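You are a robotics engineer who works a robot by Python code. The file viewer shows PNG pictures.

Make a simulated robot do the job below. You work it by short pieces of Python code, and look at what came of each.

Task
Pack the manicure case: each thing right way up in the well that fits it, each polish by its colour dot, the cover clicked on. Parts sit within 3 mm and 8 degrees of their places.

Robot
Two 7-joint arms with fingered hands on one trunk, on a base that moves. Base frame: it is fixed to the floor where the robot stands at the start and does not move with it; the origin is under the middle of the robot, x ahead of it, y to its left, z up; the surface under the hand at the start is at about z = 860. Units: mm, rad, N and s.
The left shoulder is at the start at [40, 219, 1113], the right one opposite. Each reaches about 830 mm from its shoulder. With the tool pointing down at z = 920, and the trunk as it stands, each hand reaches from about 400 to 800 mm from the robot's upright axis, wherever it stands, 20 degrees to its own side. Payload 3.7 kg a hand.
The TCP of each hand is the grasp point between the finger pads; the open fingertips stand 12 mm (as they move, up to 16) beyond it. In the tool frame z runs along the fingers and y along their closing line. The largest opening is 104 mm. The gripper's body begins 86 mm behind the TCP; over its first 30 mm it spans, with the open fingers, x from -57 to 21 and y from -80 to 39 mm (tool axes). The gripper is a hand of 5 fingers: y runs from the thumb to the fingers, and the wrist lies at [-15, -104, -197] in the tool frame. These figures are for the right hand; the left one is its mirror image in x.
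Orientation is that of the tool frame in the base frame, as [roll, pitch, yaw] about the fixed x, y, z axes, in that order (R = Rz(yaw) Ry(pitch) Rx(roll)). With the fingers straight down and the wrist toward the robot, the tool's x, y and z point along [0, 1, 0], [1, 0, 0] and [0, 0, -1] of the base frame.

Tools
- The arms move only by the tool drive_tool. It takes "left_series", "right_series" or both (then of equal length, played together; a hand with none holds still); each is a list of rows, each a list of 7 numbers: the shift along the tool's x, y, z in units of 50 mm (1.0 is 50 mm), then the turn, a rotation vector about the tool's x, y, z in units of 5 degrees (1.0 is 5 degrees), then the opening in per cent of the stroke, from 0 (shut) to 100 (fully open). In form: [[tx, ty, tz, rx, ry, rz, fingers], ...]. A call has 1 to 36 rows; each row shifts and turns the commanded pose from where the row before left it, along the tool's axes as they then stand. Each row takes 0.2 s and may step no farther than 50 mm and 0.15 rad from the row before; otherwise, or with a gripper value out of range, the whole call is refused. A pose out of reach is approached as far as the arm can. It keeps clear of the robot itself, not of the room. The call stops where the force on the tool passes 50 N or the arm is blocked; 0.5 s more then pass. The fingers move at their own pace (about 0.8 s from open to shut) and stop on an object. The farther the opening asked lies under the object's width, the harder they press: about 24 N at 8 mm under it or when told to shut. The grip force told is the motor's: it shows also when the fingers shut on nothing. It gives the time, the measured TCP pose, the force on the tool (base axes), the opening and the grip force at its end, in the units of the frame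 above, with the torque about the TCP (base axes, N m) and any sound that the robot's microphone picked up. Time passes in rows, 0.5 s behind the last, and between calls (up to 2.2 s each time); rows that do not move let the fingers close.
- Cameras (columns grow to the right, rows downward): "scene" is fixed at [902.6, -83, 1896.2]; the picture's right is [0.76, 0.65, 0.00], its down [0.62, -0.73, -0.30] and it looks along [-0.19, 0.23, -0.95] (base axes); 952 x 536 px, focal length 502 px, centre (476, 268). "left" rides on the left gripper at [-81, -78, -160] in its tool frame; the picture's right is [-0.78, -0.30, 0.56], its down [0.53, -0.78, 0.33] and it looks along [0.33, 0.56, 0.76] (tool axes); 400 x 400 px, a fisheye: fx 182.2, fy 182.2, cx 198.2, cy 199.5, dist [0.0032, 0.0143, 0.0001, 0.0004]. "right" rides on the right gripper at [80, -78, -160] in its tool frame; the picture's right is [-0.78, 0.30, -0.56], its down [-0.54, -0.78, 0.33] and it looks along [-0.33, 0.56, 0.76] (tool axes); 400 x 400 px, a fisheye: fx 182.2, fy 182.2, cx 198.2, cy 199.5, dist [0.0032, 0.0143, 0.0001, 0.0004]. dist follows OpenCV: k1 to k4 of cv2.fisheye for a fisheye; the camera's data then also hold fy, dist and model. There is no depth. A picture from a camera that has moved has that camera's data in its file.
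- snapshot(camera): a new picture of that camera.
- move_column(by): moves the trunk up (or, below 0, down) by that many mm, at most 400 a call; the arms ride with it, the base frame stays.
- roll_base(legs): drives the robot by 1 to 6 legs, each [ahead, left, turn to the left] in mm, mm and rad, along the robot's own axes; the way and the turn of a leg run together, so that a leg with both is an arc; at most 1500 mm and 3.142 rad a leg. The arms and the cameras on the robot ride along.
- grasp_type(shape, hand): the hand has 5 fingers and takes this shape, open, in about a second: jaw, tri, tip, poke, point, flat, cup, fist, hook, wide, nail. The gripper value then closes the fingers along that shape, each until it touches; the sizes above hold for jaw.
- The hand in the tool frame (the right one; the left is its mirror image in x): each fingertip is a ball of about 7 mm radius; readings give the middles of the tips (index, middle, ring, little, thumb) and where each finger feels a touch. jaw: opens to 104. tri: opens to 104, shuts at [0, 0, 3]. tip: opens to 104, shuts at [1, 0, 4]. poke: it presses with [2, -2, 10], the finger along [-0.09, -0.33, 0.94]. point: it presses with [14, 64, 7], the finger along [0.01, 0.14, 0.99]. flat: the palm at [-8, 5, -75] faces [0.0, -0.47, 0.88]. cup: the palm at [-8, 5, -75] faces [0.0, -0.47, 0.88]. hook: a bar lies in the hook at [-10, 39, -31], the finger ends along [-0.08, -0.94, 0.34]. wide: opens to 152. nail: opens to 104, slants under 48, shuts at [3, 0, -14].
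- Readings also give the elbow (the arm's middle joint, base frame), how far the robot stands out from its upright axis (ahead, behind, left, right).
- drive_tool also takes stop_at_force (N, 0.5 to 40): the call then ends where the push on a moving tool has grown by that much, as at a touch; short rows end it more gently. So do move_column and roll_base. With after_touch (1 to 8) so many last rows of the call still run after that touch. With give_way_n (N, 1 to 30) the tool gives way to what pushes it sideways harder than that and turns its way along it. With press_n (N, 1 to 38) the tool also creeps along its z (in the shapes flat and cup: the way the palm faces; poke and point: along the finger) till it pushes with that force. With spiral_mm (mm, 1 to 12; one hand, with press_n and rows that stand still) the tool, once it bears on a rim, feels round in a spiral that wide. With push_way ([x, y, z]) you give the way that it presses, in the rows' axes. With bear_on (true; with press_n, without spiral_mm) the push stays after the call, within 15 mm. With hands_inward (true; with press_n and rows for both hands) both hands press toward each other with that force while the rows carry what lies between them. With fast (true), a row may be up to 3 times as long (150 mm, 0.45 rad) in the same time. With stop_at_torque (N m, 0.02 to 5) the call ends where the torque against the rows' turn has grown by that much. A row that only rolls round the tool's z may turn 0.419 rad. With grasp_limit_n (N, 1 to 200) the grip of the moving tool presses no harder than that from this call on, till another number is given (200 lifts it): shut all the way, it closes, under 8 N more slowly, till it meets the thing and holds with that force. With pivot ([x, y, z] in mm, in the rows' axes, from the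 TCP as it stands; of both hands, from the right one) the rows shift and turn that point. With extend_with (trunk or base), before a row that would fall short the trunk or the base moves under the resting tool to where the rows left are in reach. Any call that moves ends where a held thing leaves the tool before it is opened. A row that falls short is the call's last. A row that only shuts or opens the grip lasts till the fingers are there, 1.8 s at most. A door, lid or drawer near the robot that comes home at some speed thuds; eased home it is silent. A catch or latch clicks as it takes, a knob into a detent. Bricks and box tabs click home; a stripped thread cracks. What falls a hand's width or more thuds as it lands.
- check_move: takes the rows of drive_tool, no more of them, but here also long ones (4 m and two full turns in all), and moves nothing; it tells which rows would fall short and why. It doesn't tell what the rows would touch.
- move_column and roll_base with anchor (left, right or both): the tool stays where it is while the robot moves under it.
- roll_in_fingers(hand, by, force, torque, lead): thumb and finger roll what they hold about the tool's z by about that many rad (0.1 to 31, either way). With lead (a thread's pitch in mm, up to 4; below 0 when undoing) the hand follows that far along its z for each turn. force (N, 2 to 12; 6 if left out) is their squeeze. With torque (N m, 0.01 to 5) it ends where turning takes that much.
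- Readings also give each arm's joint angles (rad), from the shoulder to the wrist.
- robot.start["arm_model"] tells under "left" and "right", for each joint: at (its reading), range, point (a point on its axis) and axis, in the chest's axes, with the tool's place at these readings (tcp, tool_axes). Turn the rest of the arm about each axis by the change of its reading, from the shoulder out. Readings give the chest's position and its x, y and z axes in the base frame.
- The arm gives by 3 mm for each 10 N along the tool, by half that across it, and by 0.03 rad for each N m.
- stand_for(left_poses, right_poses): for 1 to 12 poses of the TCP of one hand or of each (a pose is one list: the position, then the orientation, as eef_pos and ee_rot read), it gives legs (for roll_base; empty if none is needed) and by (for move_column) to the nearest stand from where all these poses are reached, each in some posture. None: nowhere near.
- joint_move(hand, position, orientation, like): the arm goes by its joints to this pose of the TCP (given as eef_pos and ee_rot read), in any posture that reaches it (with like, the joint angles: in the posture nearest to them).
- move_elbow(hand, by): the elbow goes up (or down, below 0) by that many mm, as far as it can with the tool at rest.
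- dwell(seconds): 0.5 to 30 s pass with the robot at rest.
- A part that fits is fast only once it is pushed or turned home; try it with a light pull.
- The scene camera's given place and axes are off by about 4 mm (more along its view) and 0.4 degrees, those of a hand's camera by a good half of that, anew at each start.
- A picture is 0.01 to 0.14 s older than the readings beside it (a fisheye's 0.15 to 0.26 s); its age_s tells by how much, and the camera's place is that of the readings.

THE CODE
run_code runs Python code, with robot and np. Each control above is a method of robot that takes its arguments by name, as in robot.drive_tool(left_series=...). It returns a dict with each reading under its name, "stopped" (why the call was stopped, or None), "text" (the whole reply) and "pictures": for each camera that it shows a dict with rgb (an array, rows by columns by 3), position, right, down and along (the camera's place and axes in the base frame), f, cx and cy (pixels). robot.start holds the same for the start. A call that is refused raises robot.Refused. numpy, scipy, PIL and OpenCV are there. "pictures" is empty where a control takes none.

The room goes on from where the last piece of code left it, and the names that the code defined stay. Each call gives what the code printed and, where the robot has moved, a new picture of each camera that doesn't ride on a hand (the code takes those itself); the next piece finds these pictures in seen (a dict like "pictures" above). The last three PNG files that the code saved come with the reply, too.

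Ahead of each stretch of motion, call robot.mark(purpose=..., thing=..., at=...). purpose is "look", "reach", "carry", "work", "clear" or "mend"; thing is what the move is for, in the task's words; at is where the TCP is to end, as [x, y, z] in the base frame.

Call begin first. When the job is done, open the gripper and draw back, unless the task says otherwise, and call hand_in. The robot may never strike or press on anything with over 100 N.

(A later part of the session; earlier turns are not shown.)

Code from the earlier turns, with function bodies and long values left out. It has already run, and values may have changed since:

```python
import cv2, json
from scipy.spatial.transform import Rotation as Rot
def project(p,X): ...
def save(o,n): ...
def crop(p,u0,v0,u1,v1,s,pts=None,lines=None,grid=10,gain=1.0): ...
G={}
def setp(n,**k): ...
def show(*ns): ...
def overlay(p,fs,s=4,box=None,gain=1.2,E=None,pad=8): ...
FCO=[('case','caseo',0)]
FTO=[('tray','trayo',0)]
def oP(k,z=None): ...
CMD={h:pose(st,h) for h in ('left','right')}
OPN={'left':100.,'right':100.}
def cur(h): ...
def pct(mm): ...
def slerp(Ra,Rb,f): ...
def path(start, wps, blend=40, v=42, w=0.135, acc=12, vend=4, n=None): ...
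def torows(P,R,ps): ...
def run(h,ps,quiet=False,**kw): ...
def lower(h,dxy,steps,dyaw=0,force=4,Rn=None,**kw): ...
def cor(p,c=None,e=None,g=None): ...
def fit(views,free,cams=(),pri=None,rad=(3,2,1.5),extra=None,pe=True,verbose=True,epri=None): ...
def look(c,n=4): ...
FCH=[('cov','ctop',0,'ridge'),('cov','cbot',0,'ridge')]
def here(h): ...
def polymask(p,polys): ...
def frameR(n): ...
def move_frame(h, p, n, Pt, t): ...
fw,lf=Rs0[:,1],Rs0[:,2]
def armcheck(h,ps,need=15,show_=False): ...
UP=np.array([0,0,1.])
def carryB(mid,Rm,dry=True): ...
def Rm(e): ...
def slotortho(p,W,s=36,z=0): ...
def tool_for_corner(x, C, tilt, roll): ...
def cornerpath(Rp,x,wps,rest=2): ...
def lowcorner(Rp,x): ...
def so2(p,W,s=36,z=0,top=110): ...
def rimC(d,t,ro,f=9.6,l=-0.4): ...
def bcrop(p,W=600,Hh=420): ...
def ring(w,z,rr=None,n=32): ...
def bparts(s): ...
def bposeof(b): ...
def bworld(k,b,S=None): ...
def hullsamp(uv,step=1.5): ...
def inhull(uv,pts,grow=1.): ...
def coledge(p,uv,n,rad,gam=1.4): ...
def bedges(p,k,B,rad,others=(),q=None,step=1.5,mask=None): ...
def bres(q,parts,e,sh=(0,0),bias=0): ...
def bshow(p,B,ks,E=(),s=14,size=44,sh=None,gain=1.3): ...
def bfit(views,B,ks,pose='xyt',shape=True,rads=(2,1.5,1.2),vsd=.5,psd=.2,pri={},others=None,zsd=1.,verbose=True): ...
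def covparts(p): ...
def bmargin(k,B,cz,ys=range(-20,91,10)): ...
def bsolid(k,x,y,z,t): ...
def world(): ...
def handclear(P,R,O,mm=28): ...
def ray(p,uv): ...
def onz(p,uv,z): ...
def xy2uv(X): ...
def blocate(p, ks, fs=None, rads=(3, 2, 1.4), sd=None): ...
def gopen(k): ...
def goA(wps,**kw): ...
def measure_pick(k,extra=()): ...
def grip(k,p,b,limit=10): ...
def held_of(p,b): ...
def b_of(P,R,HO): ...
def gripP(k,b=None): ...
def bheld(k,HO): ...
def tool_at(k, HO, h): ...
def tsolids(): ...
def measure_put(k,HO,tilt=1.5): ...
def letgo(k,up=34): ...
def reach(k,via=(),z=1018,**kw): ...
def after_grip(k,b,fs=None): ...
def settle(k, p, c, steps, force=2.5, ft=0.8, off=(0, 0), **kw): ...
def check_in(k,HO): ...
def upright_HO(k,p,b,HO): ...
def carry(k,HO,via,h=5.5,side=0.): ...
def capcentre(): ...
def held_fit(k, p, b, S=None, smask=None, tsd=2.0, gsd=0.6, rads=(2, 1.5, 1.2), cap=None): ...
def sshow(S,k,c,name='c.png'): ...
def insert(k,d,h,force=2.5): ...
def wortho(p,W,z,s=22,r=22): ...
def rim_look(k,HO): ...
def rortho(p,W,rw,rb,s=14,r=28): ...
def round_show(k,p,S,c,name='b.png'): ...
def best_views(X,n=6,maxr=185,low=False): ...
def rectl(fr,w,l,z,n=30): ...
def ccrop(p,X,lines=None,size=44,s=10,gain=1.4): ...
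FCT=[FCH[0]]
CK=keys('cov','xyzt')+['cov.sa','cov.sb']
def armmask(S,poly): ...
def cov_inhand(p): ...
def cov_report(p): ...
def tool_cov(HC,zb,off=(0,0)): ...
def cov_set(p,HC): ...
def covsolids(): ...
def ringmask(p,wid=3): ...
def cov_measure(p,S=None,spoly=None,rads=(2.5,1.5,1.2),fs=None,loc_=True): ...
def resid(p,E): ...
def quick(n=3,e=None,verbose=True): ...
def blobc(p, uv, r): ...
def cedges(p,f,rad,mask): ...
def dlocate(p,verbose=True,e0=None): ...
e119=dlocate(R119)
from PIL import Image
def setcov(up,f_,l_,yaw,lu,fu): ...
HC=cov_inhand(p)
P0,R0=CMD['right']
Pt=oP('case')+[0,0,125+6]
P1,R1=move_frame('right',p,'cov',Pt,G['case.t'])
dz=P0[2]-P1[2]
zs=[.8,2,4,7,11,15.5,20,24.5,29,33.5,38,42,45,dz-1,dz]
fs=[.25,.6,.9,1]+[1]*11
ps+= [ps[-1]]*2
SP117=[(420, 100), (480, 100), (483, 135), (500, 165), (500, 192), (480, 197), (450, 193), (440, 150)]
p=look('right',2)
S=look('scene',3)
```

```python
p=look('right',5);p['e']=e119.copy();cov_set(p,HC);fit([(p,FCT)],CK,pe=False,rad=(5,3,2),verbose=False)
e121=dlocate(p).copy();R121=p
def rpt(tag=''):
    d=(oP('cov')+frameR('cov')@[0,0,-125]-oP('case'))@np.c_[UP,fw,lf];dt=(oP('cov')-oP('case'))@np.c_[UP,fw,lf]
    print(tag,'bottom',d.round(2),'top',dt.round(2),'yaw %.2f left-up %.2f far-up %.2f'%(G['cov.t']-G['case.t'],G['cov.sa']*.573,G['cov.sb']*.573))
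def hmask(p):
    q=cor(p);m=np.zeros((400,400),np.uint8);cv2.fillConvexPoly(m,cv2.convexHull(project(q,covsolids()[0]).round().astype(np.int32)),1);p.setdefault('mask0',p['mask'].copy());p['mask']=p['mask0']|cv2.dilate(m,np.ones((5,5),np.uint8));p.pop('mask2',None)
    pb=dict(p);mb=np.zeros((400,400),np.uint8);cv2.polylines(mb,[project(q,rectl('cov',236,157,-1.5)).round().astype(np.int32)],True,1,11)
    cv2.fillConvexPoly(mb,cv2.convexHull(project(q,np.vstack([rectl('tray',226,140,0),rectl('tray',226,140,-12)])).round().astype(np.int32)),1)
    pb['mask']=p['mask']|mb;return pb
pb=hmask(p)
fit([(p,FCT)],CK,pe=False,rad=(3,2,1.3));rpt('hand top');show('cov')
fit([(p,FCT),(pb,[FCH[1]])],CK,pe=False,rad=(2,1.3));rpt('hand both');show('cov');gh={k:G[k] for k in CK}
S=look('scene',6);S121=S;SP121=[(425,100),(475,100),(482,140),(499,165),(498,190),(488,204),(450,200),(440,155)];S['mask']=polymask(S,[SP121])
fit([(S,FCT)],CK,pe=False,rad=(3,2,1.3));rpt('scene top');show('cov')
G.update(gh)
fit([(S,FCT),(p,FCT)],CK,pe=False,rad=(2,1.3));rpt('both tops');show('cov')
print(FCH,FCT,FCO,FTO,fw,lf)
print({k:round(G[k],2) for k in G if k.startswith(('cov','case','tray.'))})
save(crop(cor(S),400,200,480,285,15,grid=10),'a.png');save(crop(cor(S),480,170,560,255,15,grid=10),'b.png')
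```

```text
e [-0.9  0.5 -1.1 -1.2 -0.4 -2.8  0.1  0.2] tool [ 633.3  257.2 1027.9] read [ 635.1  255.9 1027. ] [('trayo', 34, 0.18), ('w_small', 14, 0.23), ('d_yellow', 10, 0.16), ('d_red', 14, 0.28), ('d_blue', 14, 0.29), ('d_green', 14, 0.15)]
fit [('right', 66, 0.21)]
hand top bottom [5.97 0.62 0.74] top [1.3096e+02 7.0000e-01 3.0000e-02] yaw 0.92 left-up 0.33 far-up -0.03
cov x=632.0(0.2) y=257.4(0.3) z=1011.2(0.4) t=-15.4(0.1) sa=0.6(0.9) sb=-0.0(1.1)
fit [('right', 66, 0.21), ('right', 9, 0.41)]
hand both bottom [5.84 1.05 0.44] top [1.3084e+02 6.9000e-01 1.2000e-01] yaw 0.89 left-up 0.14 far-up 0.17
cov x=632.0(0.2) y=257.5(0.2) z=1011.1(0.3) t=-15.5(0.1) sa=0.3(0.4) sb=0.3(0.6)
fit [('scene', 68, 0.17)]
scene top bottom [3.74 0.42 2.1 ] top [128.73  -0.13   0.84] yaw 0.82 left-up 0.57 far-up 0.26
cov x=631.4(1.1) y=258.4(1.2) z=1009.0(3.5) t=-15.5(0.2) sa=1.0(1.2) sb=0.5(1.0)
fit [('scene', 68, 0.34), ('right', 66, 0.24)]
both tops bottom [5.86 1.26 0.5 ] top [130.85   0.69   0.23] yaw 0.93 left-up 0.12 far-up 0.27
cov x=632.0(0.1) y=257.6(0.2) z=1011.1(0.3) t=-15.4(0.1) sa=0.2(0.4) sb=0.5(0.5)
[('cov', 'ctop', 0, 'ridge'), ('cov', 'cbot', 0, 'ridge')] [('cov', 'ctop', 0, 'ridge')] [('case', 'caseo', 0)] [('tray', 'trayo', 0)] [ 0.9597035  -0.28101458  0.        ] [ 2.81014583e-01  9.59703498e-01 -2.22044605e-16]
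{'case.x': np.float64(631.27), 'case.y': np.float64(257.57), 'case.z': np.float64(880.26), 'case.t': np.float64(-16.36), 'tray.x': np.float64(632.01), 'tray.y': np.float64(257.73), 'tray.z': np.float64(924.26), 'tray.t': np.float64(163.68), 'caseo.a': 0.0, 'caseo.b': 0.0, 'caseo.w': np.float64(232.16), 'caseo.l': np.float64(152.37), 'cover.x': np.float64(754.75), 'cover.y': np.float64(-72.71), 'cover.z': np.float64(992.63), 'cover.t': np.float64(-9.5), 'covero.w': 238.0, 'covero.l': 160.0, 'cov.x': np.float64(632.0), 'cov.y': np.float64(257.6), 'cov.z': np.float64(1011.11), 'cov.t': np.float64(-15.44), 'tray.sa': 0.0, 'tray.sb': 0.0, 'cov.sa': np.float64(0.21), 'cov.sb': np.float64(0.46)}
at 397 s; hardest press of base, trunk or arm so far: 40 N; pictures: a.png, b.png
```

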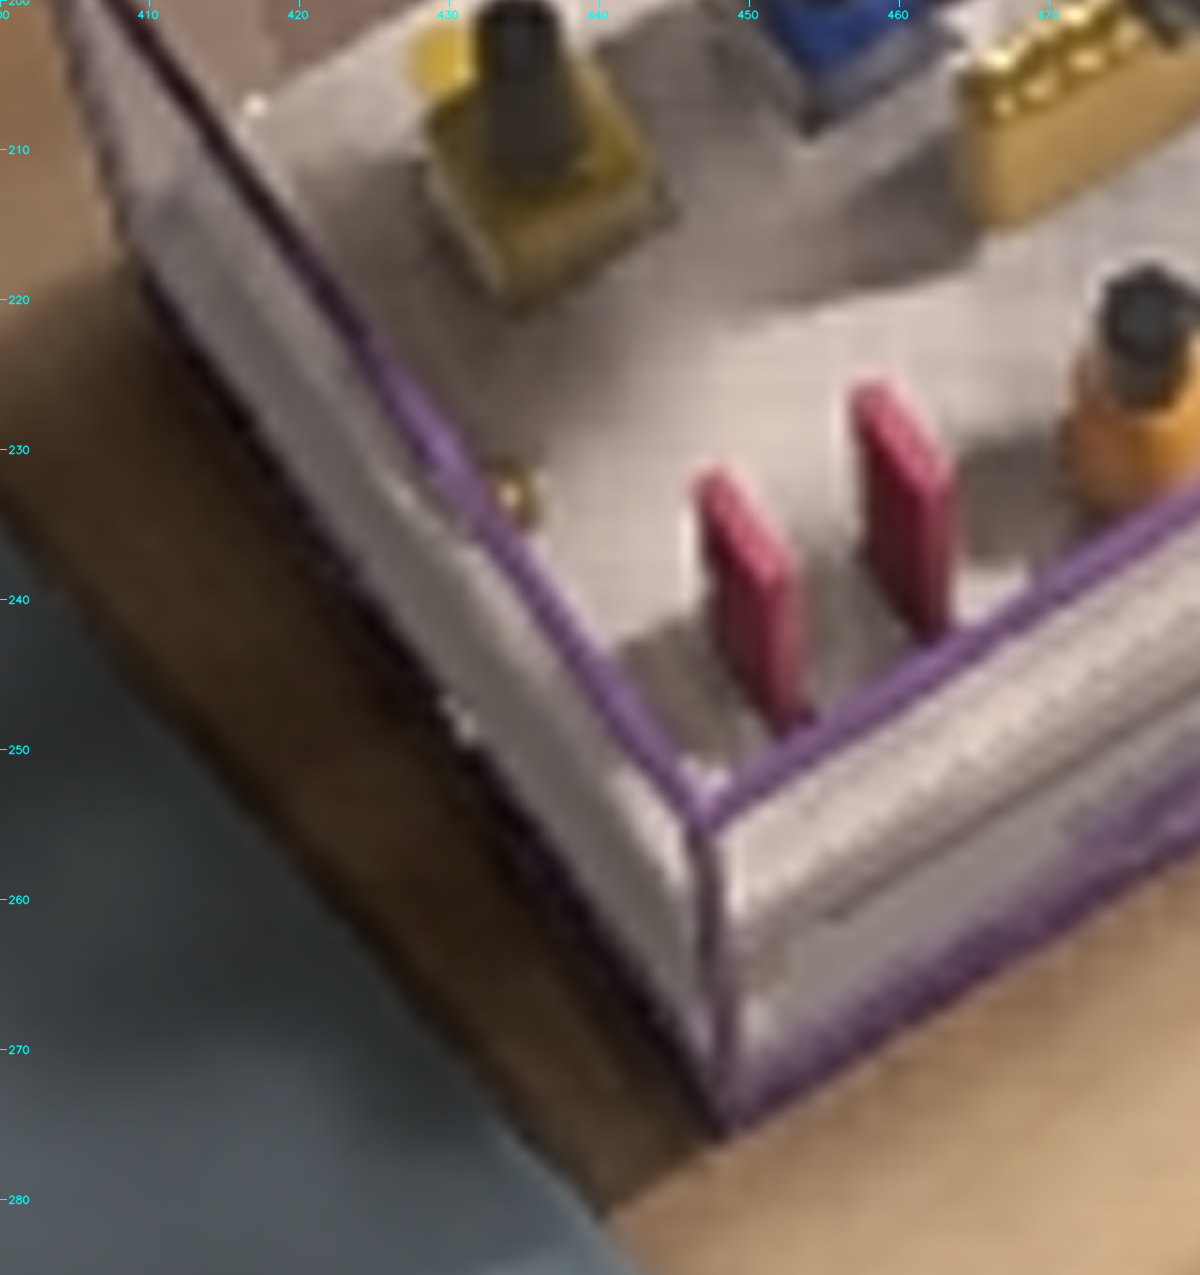

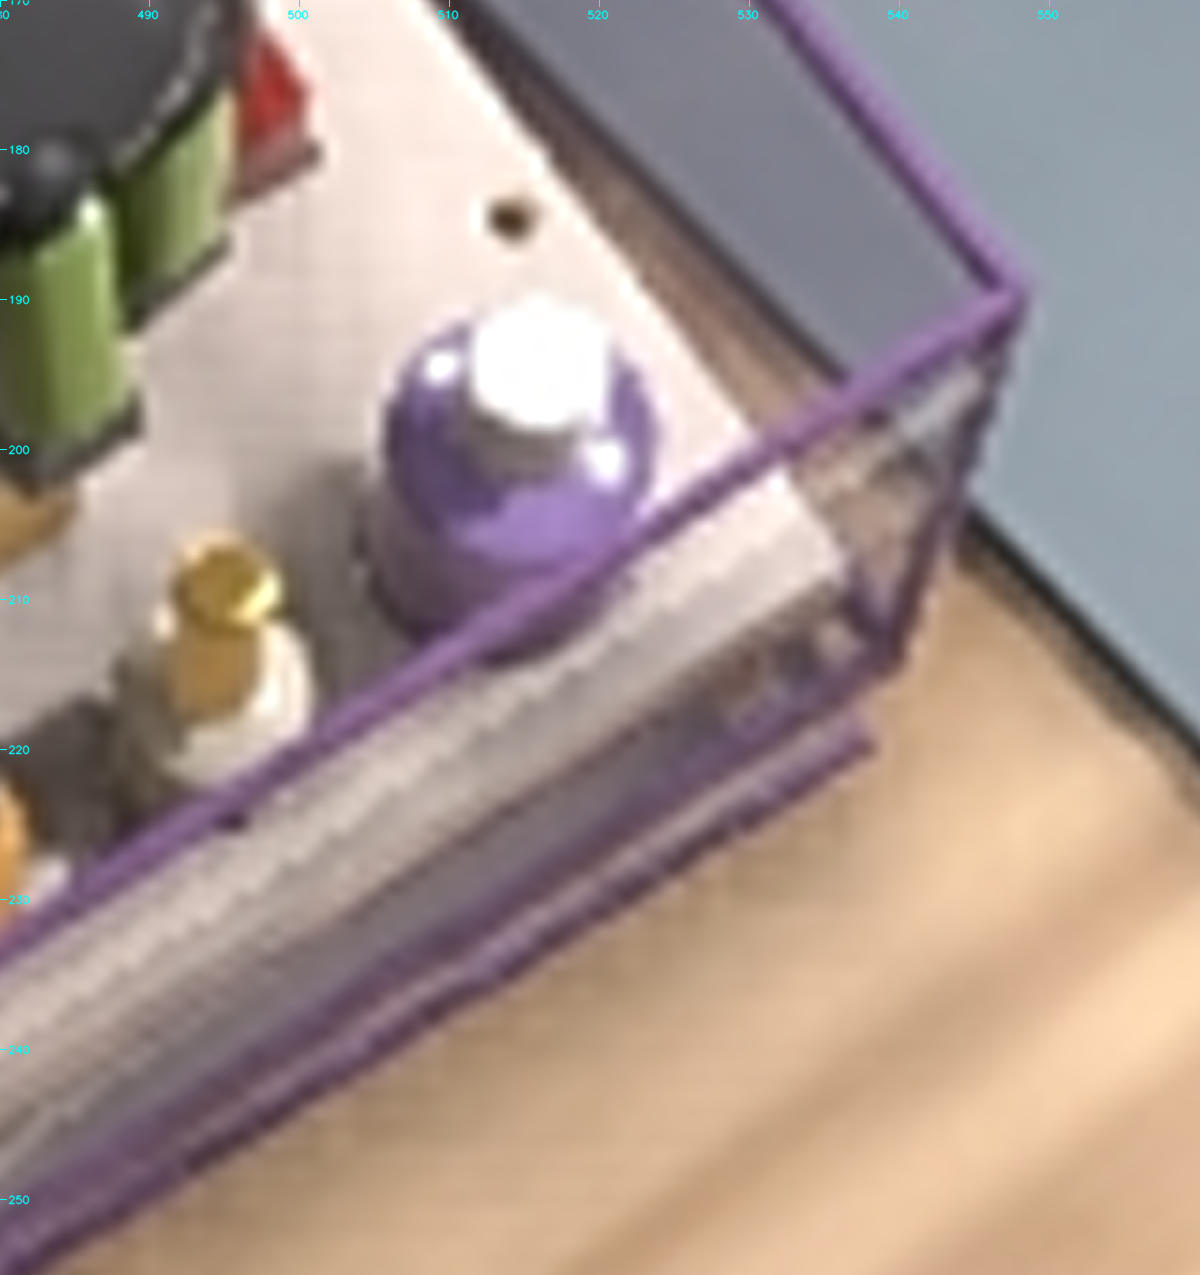

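```python
setcov(5.8,.7,.5,.9,.1,.1);HC=cov_inhand(p);cov_report(p)
CMD['right']=cur('right');P0,R0=CMD['right']
P1,R1=move_frame('right',p,'cov',oP('case')+[0,0,125+2.6],G['case.t']);print(P1-P0,np.degrees(Rot.from_matrix(R1@R0.T).as_rotvec()))
ps=[(P0+(P1-P0)*f,slerp(R0,R1,f),0) for f in(.3,.7,1,1,1)]
r=run('right',ps,stop_at_force=3)
def meas2(HC,e,n=4):
    p=look('right',n);p['e']=e.copy();cov_set(p,HC);fit([(p,FCT)],CK,pe=False,rad=(5,3,2),verbose=False)
    dlocate(p);pb=hmask(p)
    fit([(p,FCT)],CK,pe=False,rad=(3,2,1.3),verbose=False);rpt('hand top')
    fit([(p,FCT),(pb,[FCH[1]])],CK,pe=False,rad=(2,1.3),verbose=False);rpt('hand both');gh={k:G[k] for k in CK}
    S=look('scene',n);S['mask']=polymask(S,[SP121])
    fit([(S,FCT)],CK,pe=False,rad=(3,2,1.3),verbose=False);rpt('scene top');G.update(gh)
    fit([(S,FCT),(p,FCT)],CK,pe=False,rad=(2,1.3),verbose=False);rpt('both tops');cov_report(p);return p,S
p,S=meas2(HC,e121);R122,S122=p,S
```

```text
in hand: top [ 0.34 -1.96 16.8 ] bottom [  3.08  -5.04 141.73] turn (tool axes, deg) [ 1.39  1.29 -2.37]
[-0.51483126 -0.13370099 -3.20220077] [-0.0687423   0.12357945 -0.9000868 ]
right t=398.0 P [ 632.5  258.  1024.6] yaw -18.3 err [-1.8 -0.3  0.2] [ 0.07 -0.12  0.33] F [-0.5, -0.5, -3.7] open 10.2 grip 14.1 | stopped: None
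    left_mean force: [0.0, -0.13, -0.02]
    right_mean force: [-0.09, 0.25, -4.14]
    right_touch: [[8.8, 5.8, 3.9], [-8.7, 7.0, 3.9], -, -, [0.1, -9.2, 2.4]]
    right joints allow a turn about the tool's z of: [1.047, -4.887]
    hardest press of base, trunk or arm so far: 40 N
    stops so far: 1
e [-0.2  0.5 -0.9 -0.7 -0.1 -3.   0.1  0.2] tool [ 632.9  257.3 1024.8] read [ 632.8  255.5 1024. ] [('trayo', 31, 0.28), ('w_small', 14, 0.34), ('d_yellow', 12, 0.28), ('d_red', 14, 0.33), ('d_blue', 14, 0.15), ('d_green', 14, 0.14)]
hand top bottom [ 2.9  -0.44 -0.07] top [1.279e+02 3.700e-01 2.000e-02] yaw 0.40 left-up -0.04 far-up -0.37
hand both bottom [ 2.95 -0.59  0.03] top [ 1.2795e+02  3.7000e-01 -1.0000e-02] yaw 0.40 left-up 0.02 far-up -0.44
scene top bottom [1.15 0.23 1.29] top [126.14  -0.67   0.39] yaw 0.24 left-up 0.41 far-up 0.41
both tops bottom [ 2.88  0.25 -0.3 ] top [1.2788e+02 2.4000e-01 1.0000e-01] yaw 0.40 left-up -0.18 far-up 0.01
in hand: top [ 0.17 -1.83 16.63] bottom [  2.51  -4.95 141.56] turn (tool axes, deg) [ 1.41  1.1  -2.36]
at 398 s; hardest press of base, trunk or arm so far: 40 N; pictures: scene
```

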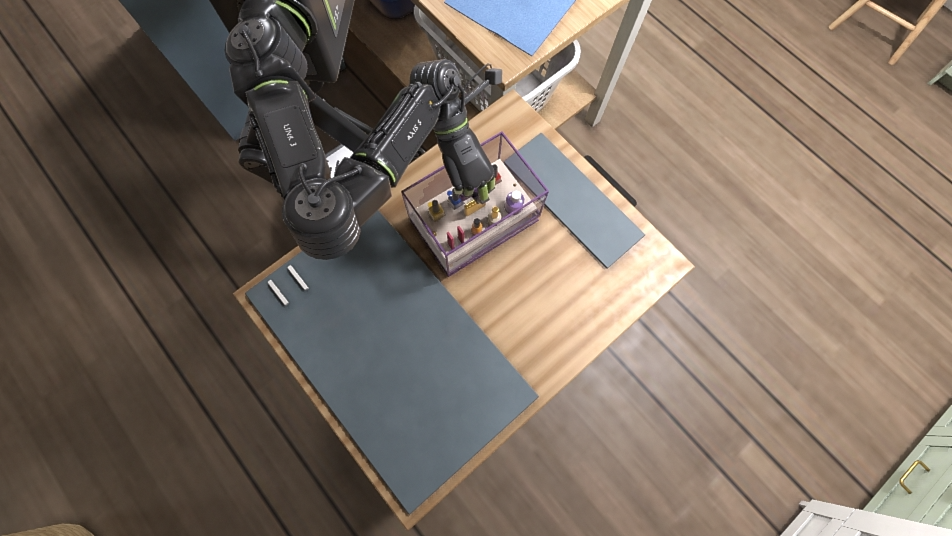

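```python
setcov(2.9,0,0,.38,-.05,-.1);HC=cov_inhand(p);e122=p['e'].copy()
r=lower('right',(0,0),[1,1.2,1.2,1.2,1.5,2,2,2,1.5,1,1,1],dyaw=-.38,force=3.5)
p,S=meas2(HC,e122);R123,S123=p,S
save(overlay(S,FCT,7,box=(385,110,570,290)),'b.png');save(overlay(p,FCT,5,box=(30,110,270,340)),'a.png')
```

```text
right t=401.1 P [ 634.   257.  1010.2] yaw -18.9 err [ 1.5 -1.   2.2] [-0.07  0.15 -0.14] F [0.7, -0.5, -2.9] open 10.2 grip 13.7 | stopped: stopped in row 13 (right hand): the force on the tool changed by as much as was asked; the commanded pose now lies on the row's line, as far along as the tool got
    right_touch: [[9.2, 6.5, 3.6], [-8.1, 6.8, 3.1], -, -, [0.1, -9.5, 3.1]]
    right joints allow a turn about the tool's z of: [0.873, -4.887]
    hardest press of base, trunk or arm so far: 40 N
    stops so far: 1
    stopped in row 13 (right hand): the force on the tool changed by as much as was asked; the commanded pose now lies on the row's line, as far along as the tool got
e [-0.1  0.1 -1.6 -1.9  0.3 -1.8  0.1  0.2] tool [ 633.4  257.5 1010.6] read [ 634.3  254.5 1009.6] [('trayo', 31, 0.27), ('w_small', 14, 0.27), ('d_yellow', 6, 0.07), ('d_red', 14, 0.53), ('d_blue', 14, 0.27), ('d_green', 14, 0.19)]
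hand top bottom [-10.72  -0.35   0.56] top [114.28   0.33   0.42] yaw 0.14 left-up 0.06 far-up -0.31
hand both bottom [-10.72  -0.35   0.56] top [114.28   0.33   0.42] yaw 0.14 left-up 0.06 far-up -0.31
scene top bottom [-12.75   0.4    1.34] top [112.25  -0.35   0.78] yaw 0.12 left-up 0.26 far-up 0.34
both tops bottom [-10.98   0.61   0.13] top [114.02   0.31   0.52] yaw 0.16 left-up -0.18 far-up 0.14
in hand: top [ 0.28 -2.15 16.3 ] bottom [  2.85  -4.76 141.25] turn (tool axes, deg) [ 1.17  1.2  -2.65]
at 401 s; hardest press of base, trunk or arm so far: 40 N; pictures: scene, b.png, a.png
```

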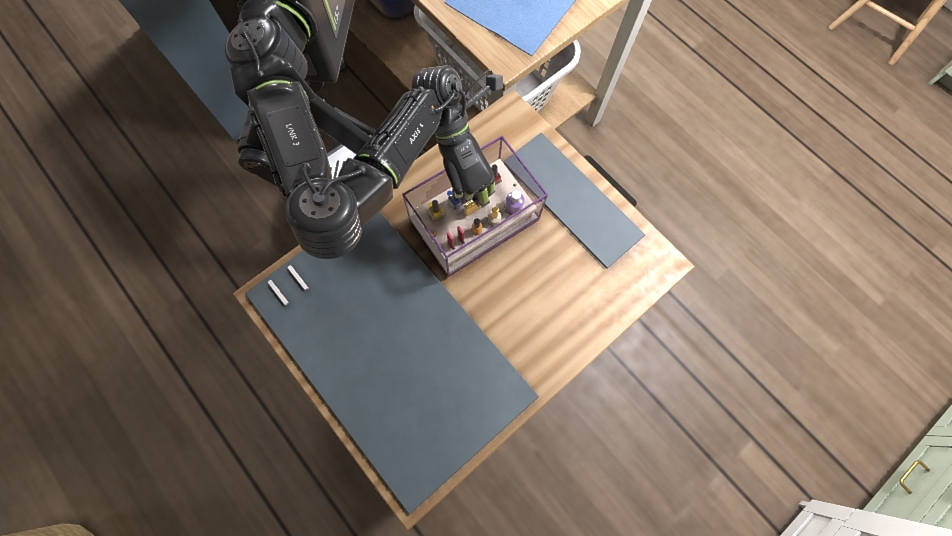

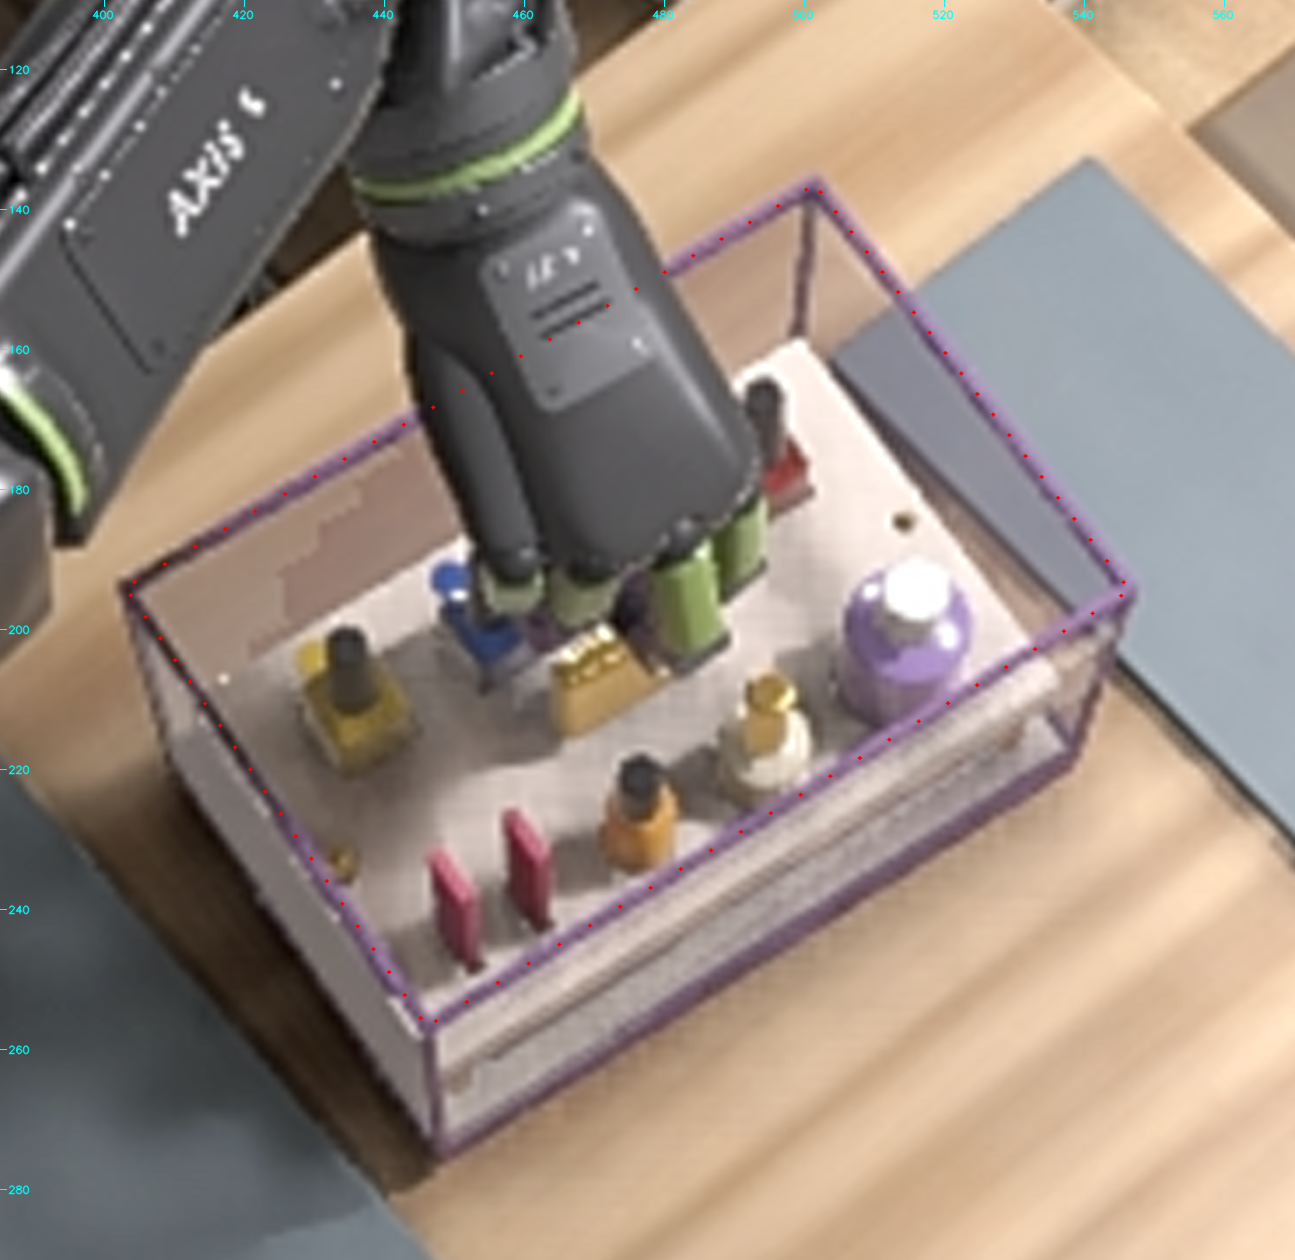

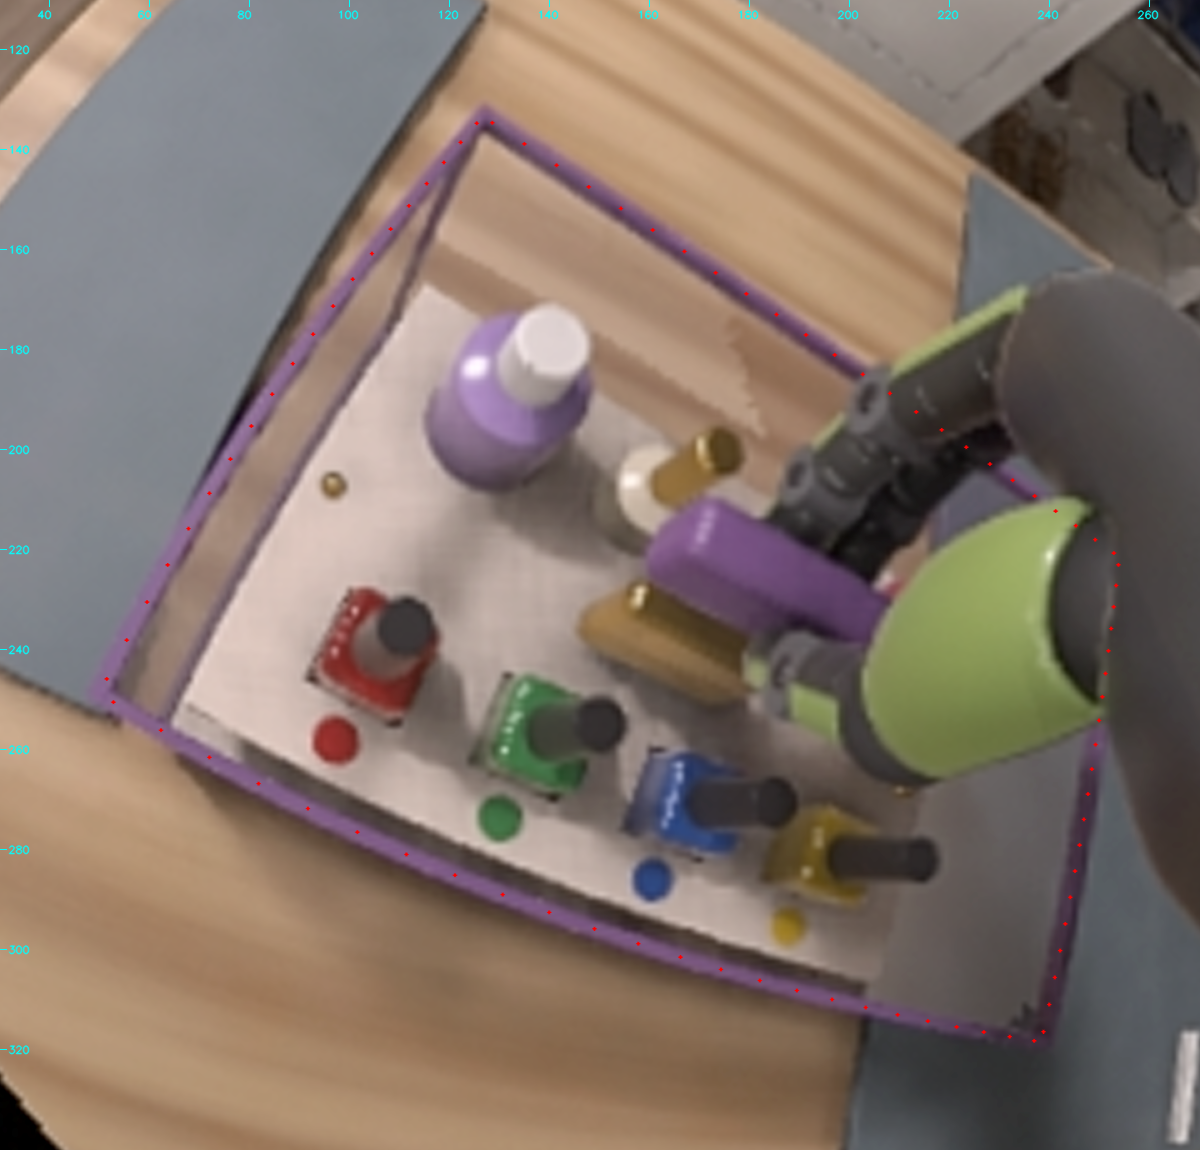

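```python
CMD['right']=cur('right');P0,R0=CMD['right'];PSEAT=P0.copy();e123=p['e'].copy();HC=cov_inhand(p)
robot.mark(purpose='work',thing='cover',at=(P0-[0,0,2]).tolist())
ps=[(P0-[0,0,z],R0,0) for z in(1,2.2,3.5,4.8,6,7.2,8,8,8)]
r=run('right',ps,stop_at_force=30,grasp_limit_n=24)
print(r['text'])
p,S=meas2(HC,e123);R124,S124=p,S
save(overlay(S,FCT,7,box=(385,110,570,290)),'b.png');save(overlay(p,FCT,5,box=(30,110,270,340)),'a.png')
```

```text
right t=403.1 P [ 634.4  258.2 1008.9] yaw -18.8 err [0.4 1.2 6.7] [ 0.31 -0.35  0.06] F [-0.3, -1.8, 10.3] open 9.6 grip 24.0 | stopped: None
    left_mean force: [-0.03, -0.49, 0.24]
    right_mean force: [-0.96, -1.63, 10.37]
    right_touch: [[8.9, 5.8, 3.8], [-11.4, 7.2, 2.6], -, -, [-0.6, -9.8, 2.7]]
    right joints allow a turn about the tool's z of: [0.873, -4.887]
    heard: snap
    hardest press of base, trunk or arm so far: 40 N
    stops so far: 1
clock: 403.1
left_eef_pos: [325.2, 728.0, 1181.6]
left_ee_rot: [3.135, -0.002, 1.732]
left_wrist_force: [0.7, -0.4, 0.3]
left_mean force: [-0.03, -0.49, 0.24]
left_moment: [0.0, 0.02, -0.04]
left_opening: 33.8
left_gripper_force: 0.0
left_shape: tri
left_fingertips: [[-9.3, 23.1, 3.8], [7.9, 23.4, 3.6], [25.4, -7.2, -54.8], [36.5, -8.5, -60.8], [-0.1, -23.5, 1.6]]
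left_joint angles: [1.361, 1.18, -0.717, 2.166, 1.548, -1.595, 0.503]
left_elbow: [-5.0, 811.6, 1213.1]
right_eef_pos: [634.4, 258.2, 1008.9]
right_ee_rot: [3.113, 0.016, 1.242]
right_wrist_force: [-0.3, -1.8, 10.3]
right_mean force: [-0.96, -1.63, 10.37]
right_moment: [0.02, 0.0, 0.01]
right_opening: 9.6
right_gripper_force: 24.0
right_shape: tri
right_fingertips: [[8.8, 10.5, 3.8], [-12.6, 11.1, 2.9], [-25.2, -3.8, -65.7], [-36.8, -5.8, -70.4], [-1.0, -13.4, 2.6]]
right_touch: [[8.9, 5.8, 3.8], [-11.4, 7.2, 2.6], -, -, [-0.6, -9.8, 2.7]]
right_joint angles: [1.789, 1.105, -1.906, 2.337, 0.984, -1.785, 2.122]
right_elbow: [573.8, 0.6, 1251.1]
right joints allow a turn about the tool's z of: [0.873, -4.887]
trunk travel left (down, up): [-462.0, 9.0]
robot x, y, heading: [138.3, 295.6, 0.593]
stands out: [461.0, 297.0, 584.0, 560.0]
chest position: [135.7, 296.6, 1224.7]
chest axes: [[0.8276, 0.5613, -0.0005], [-0.5613, 0.8276, -0.0006], [0.0001, 0.0008, 1.0]]
heard: snap
hardest press of base, trunk or arm so far: 40 N
stops so far: 1
e [-0.5  0.5 -0.  -1.5  0.2 -1.5  0.1  0.2] tool [ 633.3  258.6 1008.5] read [ 634.7  255.7 1008.3] [('trayo', 30, 0.37), ('w_small', 14, 0.29), ('d_yellow', 6, 0.16), ('d_red', 14, 0.33), ('d_blue', 14, 0.15), ('d_green', 14, 0.34)]
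hand top bottom [-11.94  -0.1   -0.16] top [113.06   0.17  -0.13] yaw -0.32 left-up -0.02 far-up -0.13
hand both bottom [-11.94  -0.1   -0.16] top [113.06   0.17  -0.13] yaw -0.32 left-up -0.02 far-up -0.13
scene top bottom [-14.29  -0.     0.98] top [110.71  -0.52   0.36] yaw -0.31 left-up 0.28 far-up 0.23
both tops bottom [-12.17   0.63  -0.43] top [ 1.1283e+02  2.1000e-01 -5.0000e-02] yaw -0.27 left-up -0.18 far-up 0.19
in hand: top [-1.36 -1.86 15.45] bottom [  0.71  -5.   140.39] turn (tool axes, deg) [ 1.42  0.98 -2.21]
at 403 s; hardest press of base, trunk or arm so far: 40 N; pictures: scene, b.png, a.png
```

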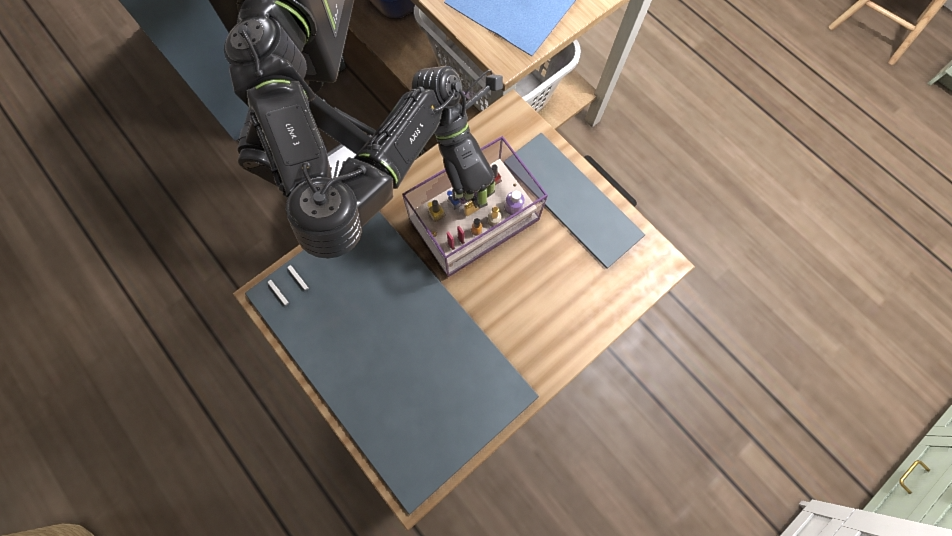

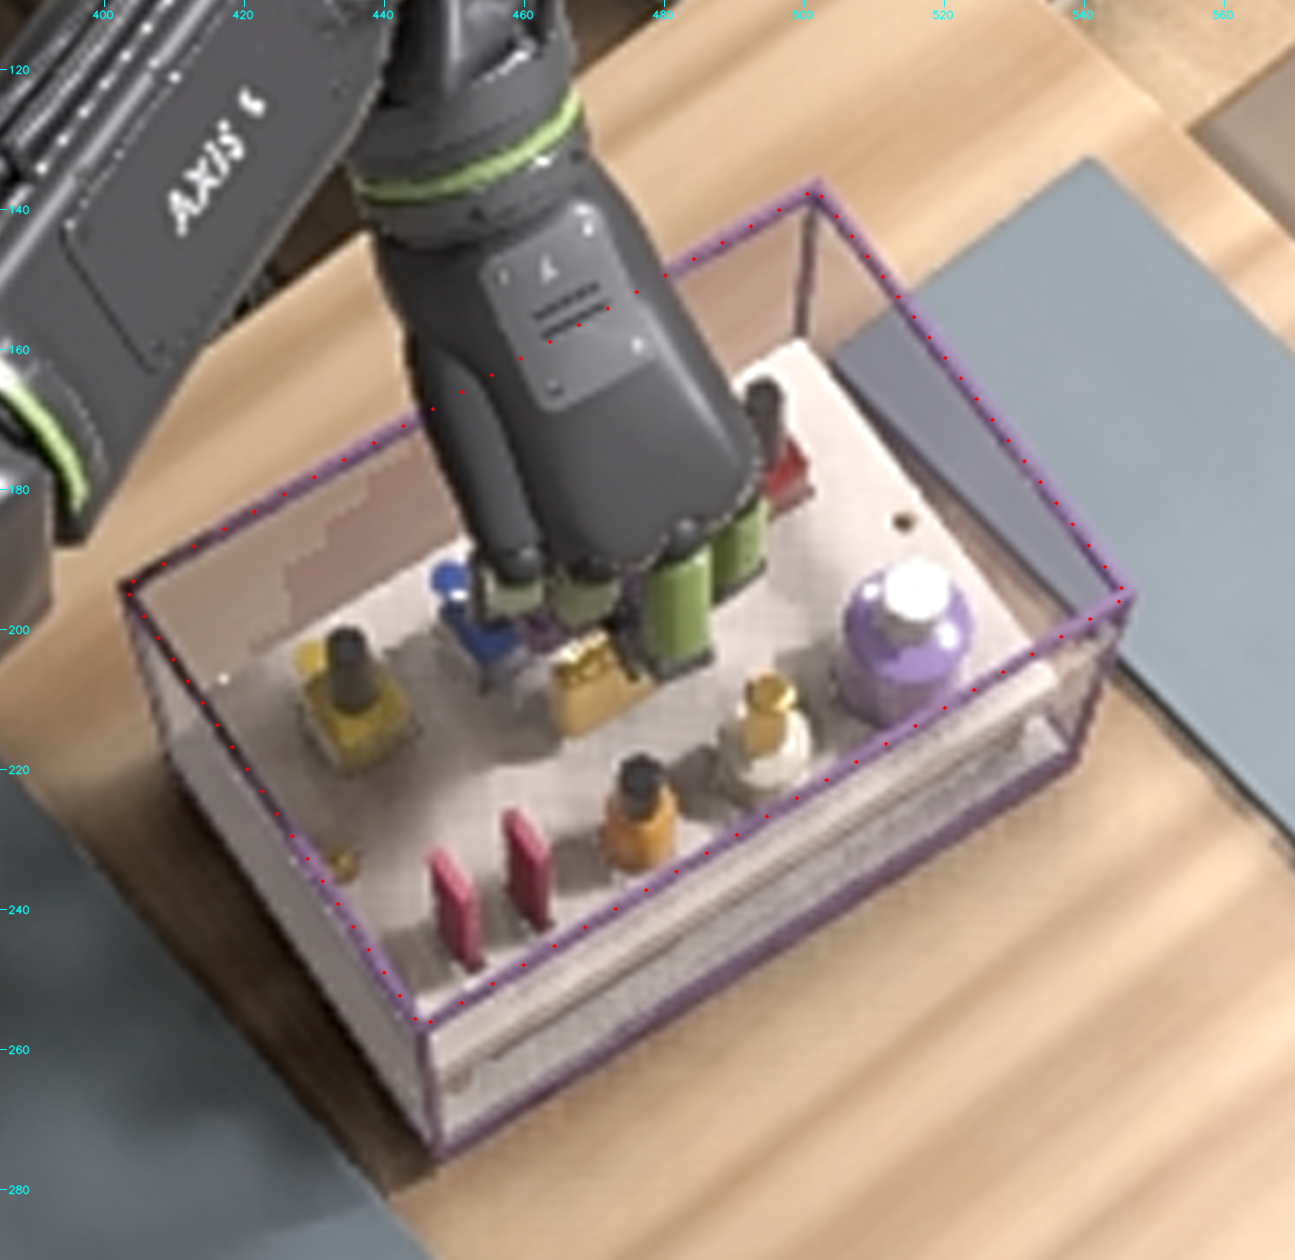

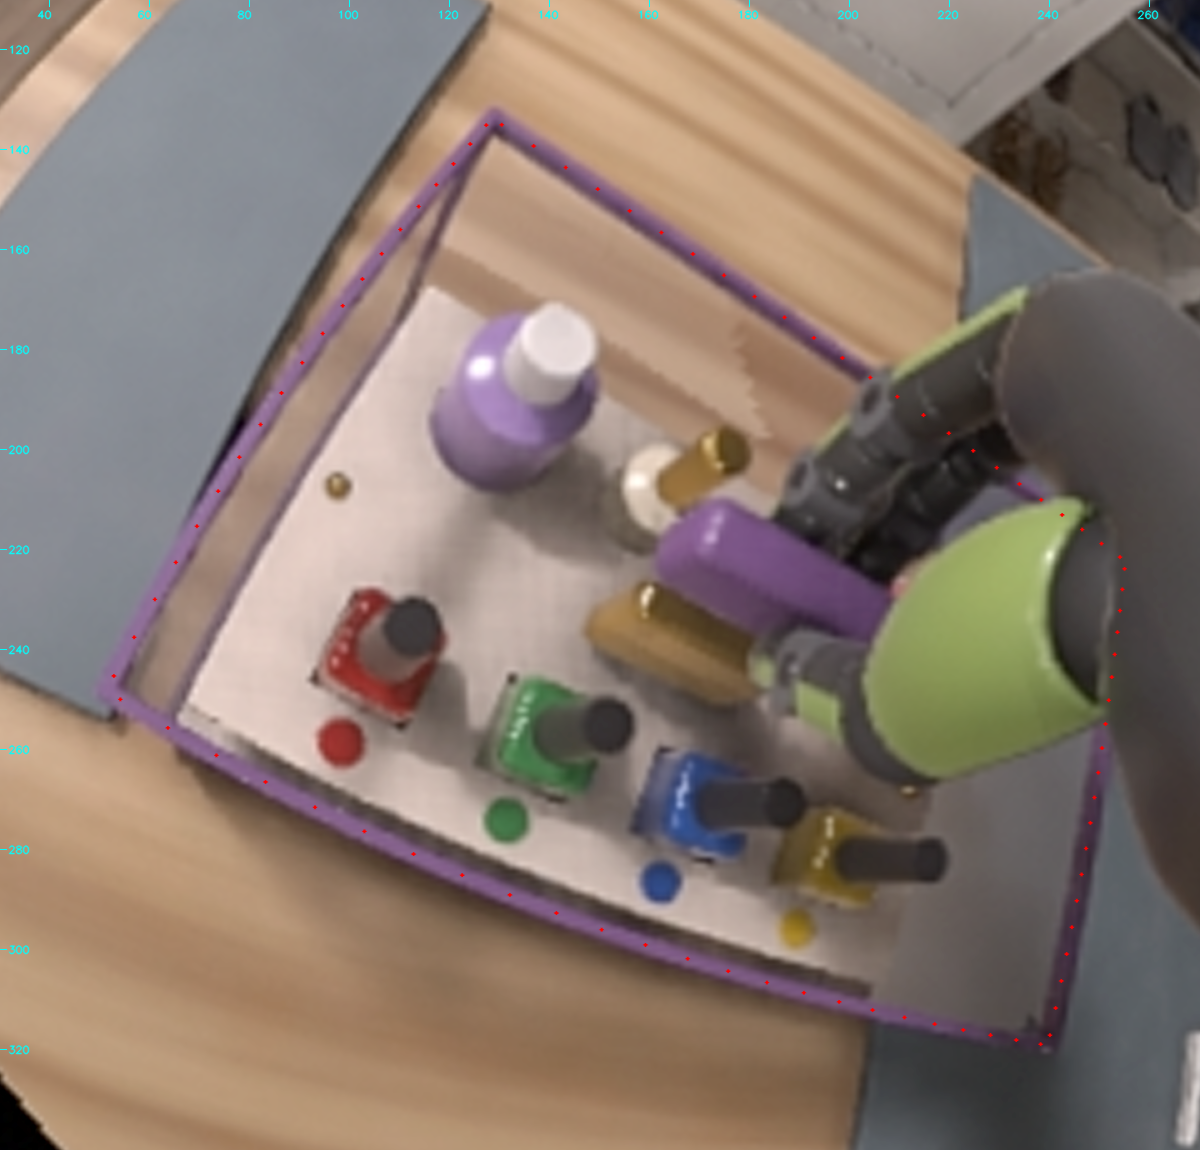

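```python
e124=p['e'].copy();HC=cov_inhand(p);P0,R0=CMD['right'];print(P0)
robot.mark(purpose='work',thing='cover',at=(cur('right')[0]+[0,0,1]).tolist())
ps=[(P0+[0,0,z],R0,0) for z in(1.6,3.2,4.8,6.2,7.4,8.4,9.2,10,10,10,10)]
r=run('right',ps,stop_at_force=18)
p,S=meas2(HC,e124);R125,S125=p,S
```

```text
[ 634.   257.  1002.2]
right t=405.4 P [ 634.3  257.5 1010.1] yaw -19.0 err [ 0.3  0.5 -2.1] [-0.05  0.02 -0.11] F [-2.5, -2.9, -12.6] open 7.0 grip 24.0 | stopped: None
    left_mean force: [-0.07, 0.07, 0.34]
    right_mean force: [-0.74, -1.1, -12.96]
    right_touch: [[10.2, 6.1, 4.2], [-7.2, 5.8, 3.9], -, -, [-0.1, -9.9, 1.8]]
    right joints allow a turn about the tool's z of: [0.873, -4.887]
    hardest press of base, trunk or arm so far: 40 N
    stops so far: 1
e [-0.2  0.2 -1.7 -2.  -0.7 -2.2  0.1  0.1] tool [ 633.1  257.2 1010.4] read [ 634.6  255.  1009.5] [('trayo', 31, 0.27), ('w_small', 14, 0.4), ('d_yellow', 6, 0.26), ('d_red', 14, 0.31), ('d_blue', 14, 0.25), ('d_green', 14, 0.18)]
hand top bottom [-11.97  -0.12   0.17] top [113.03   0.17  -0.34] yaw -0.26 left-up 0.23 far-up -0.13
hand both bottom [-11.97  -0.12   0.17] top [113.03   0.17  -0.34] yaw -0.26 left-up 0.23 far-up -0.13
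scene top bottom [-14.21   0.03   0.94] top [110.79  -0.48   0.33] yaw -0.31 left-up 0.28 far-up 0.23
both tops bottom [-12.24   0.78  -0.28] top [112.76   0.19  -0.16] yaw -0.25 left-up -0.05 far-up 0.27
in hand: top [ 0.06 -2.07 17.37] bottom [  2.81  -4.62 142.32] turn (tool axes, deg) [ 1.14  1.28 -2.22]
at 405 s; hardest press of base, trunk or arm so far: 40 N; pictures: scene
```

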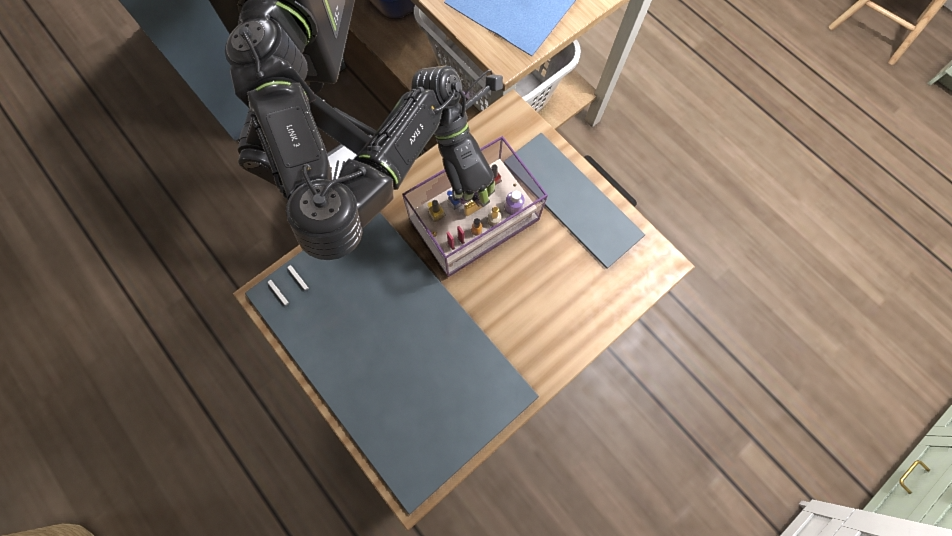

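```python
P0,R0=CMD['right'];Pa=P0-[0,0,3.5];o=pct(42)
def outpath(Q,Rq=None):
    Rq=R0 if Rq is None else Rq
    return [(P0-[0,0,1.8],R0,0),(Pa,R0,0),(Pa,R0,o*.6),(Pa,R0,o),(Pa,R0,o)]+path((Pa,R0,o),[(Pa+[0,0,60],R0,o),(Q,Rq,70)],v=34,acc=9,vend=4,blend=30)
for Q in (Pa+[0,0,150],Pa+[0,0,150]-lf*60,Pa+[0,0,150]-fw*50-lf*60,Pa+[0,0,140]-fw*40+lf*40):
    ps=outpath(Q);print(Q.round(),len(ps),robot.check_move(right_series=torows(P0,R0,ps))['text'][:300].replace('\n',' | '))
```

```text
[ 634.  257. 1159.] 13 every row is in reach | right fingertips at the last pose, as now bent (base frame): [[646.0, 264.0, 1155.0], [642.0, 247.0, 1155.0], [620.0, 237.0, 1225.0], [616.0, 226.0, 1230.0], [619.0, 262.0, 1155.0]]
[ 617.  199. 1159.] 13 every row is in reach | right fingertips at the last pose, as now bent (base frame): [[629.0, 206.0, 1155.0], [625.0, 190.0, 1155.0], [604.0, 179.0, 1225.0], [599.0, 168.0, 1230.0], [603.0, 205.0, 1155.0]]
[ 569.  213. 1159.] 14 every row is in reach | right fingertips at the last pose, as now bent (base frame): [[581.0, 220.0, 1155.0], [577.0, 204.0, 1155.0], [556.0, 193.0, 1225.0], [551.0, 182.0, 1230.0], [555.0, 219.0, 1155.0]]
[ 607.  307. 1149.] 13 every row is in reach | right fingertips at the last pose, as now bent (base frame): [[619.0, 313.0, 1145.0], [614.0, 297.0, 1145.0], [593.0, 287.0, 1215.0], [588.0, 276.0, 1220.0], [592.0, 312.0, 1145.0]]
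at 405 s; hardest press of base, trunk or arm so far: 40 N; pictures: scene
```

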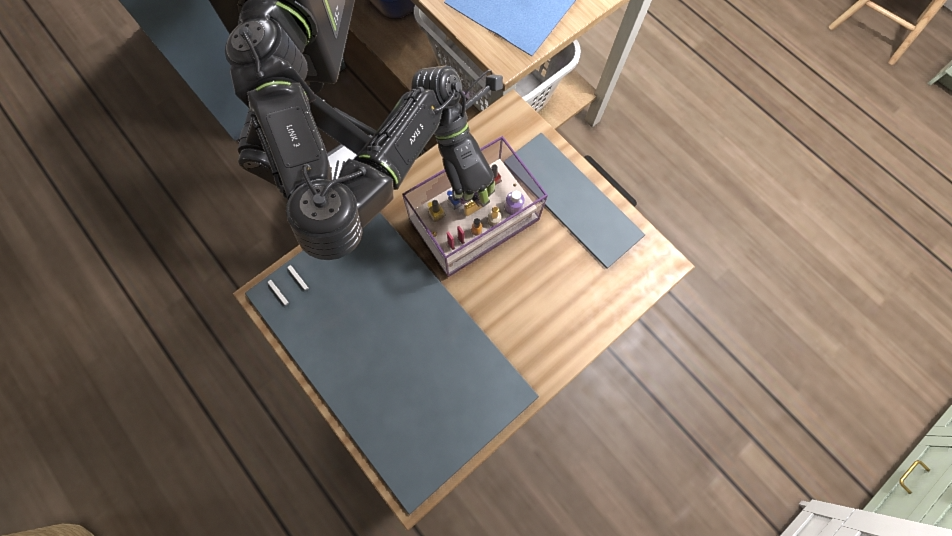

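```python
Pa=P0-[0,0,3.0];Q=Pa+[0,0,150]-fw*50-lf*20
ps=[(P0-[0,0,1.6],R0,0),(Pa,R0,0),(Pa,R0,o*.55),(Pa,R0,o),(Pa+[0,0,1],R0,o)]+path((Pa+[0,0,1],R0,o),[(Pa+[0,0,65],R0,o+10),(Q,R0,90)],v=32,acc=8,vend=4,blend=30)
print(robot.check_move(right_series=torows(P0,R0,ps))['text'][:80]);armcheck('right',ps)
robot.mark(purpose='clear',thing='cover',at=Q.tolist())
r=run('right',ps)
S=look('scene',8);p=look('right',6);R126,S126=p,S
save(crop(cor(S),390,120,560,290,8,grid=20),'b.png');save(crop(p,20,120,280,360,5,grid=20),'a.png')
```

```text
every row is in reach
right fingertips at the last pose, as now bent (base frame
arm clearance (elbow, forearm, wrist) [227. 165. 163.] end [ 2.48  1.   -2.02  2.39  1.59 -1.88  2.11] elbow [ 538.   -9. 1369.] jump 0.16
right t=409.6 P [ 577.9  254.1 1158.4] yaw -18.8 err [-2.5  2.2 -0.8] [-0.    0.    0.06] F [0.2, 0.0, -0.9] open 96.6 grip 0.0 | stopped: None
    right joints allow a turn about the tool's z of: [1.222, -4.712]
    hardest press of base, trunk or arm so far: 40 N
    stops so far: 1
at 410 s; hardest press of base, trunk or arm so far: 40 N; pictures: scene, b.png, a.png
```

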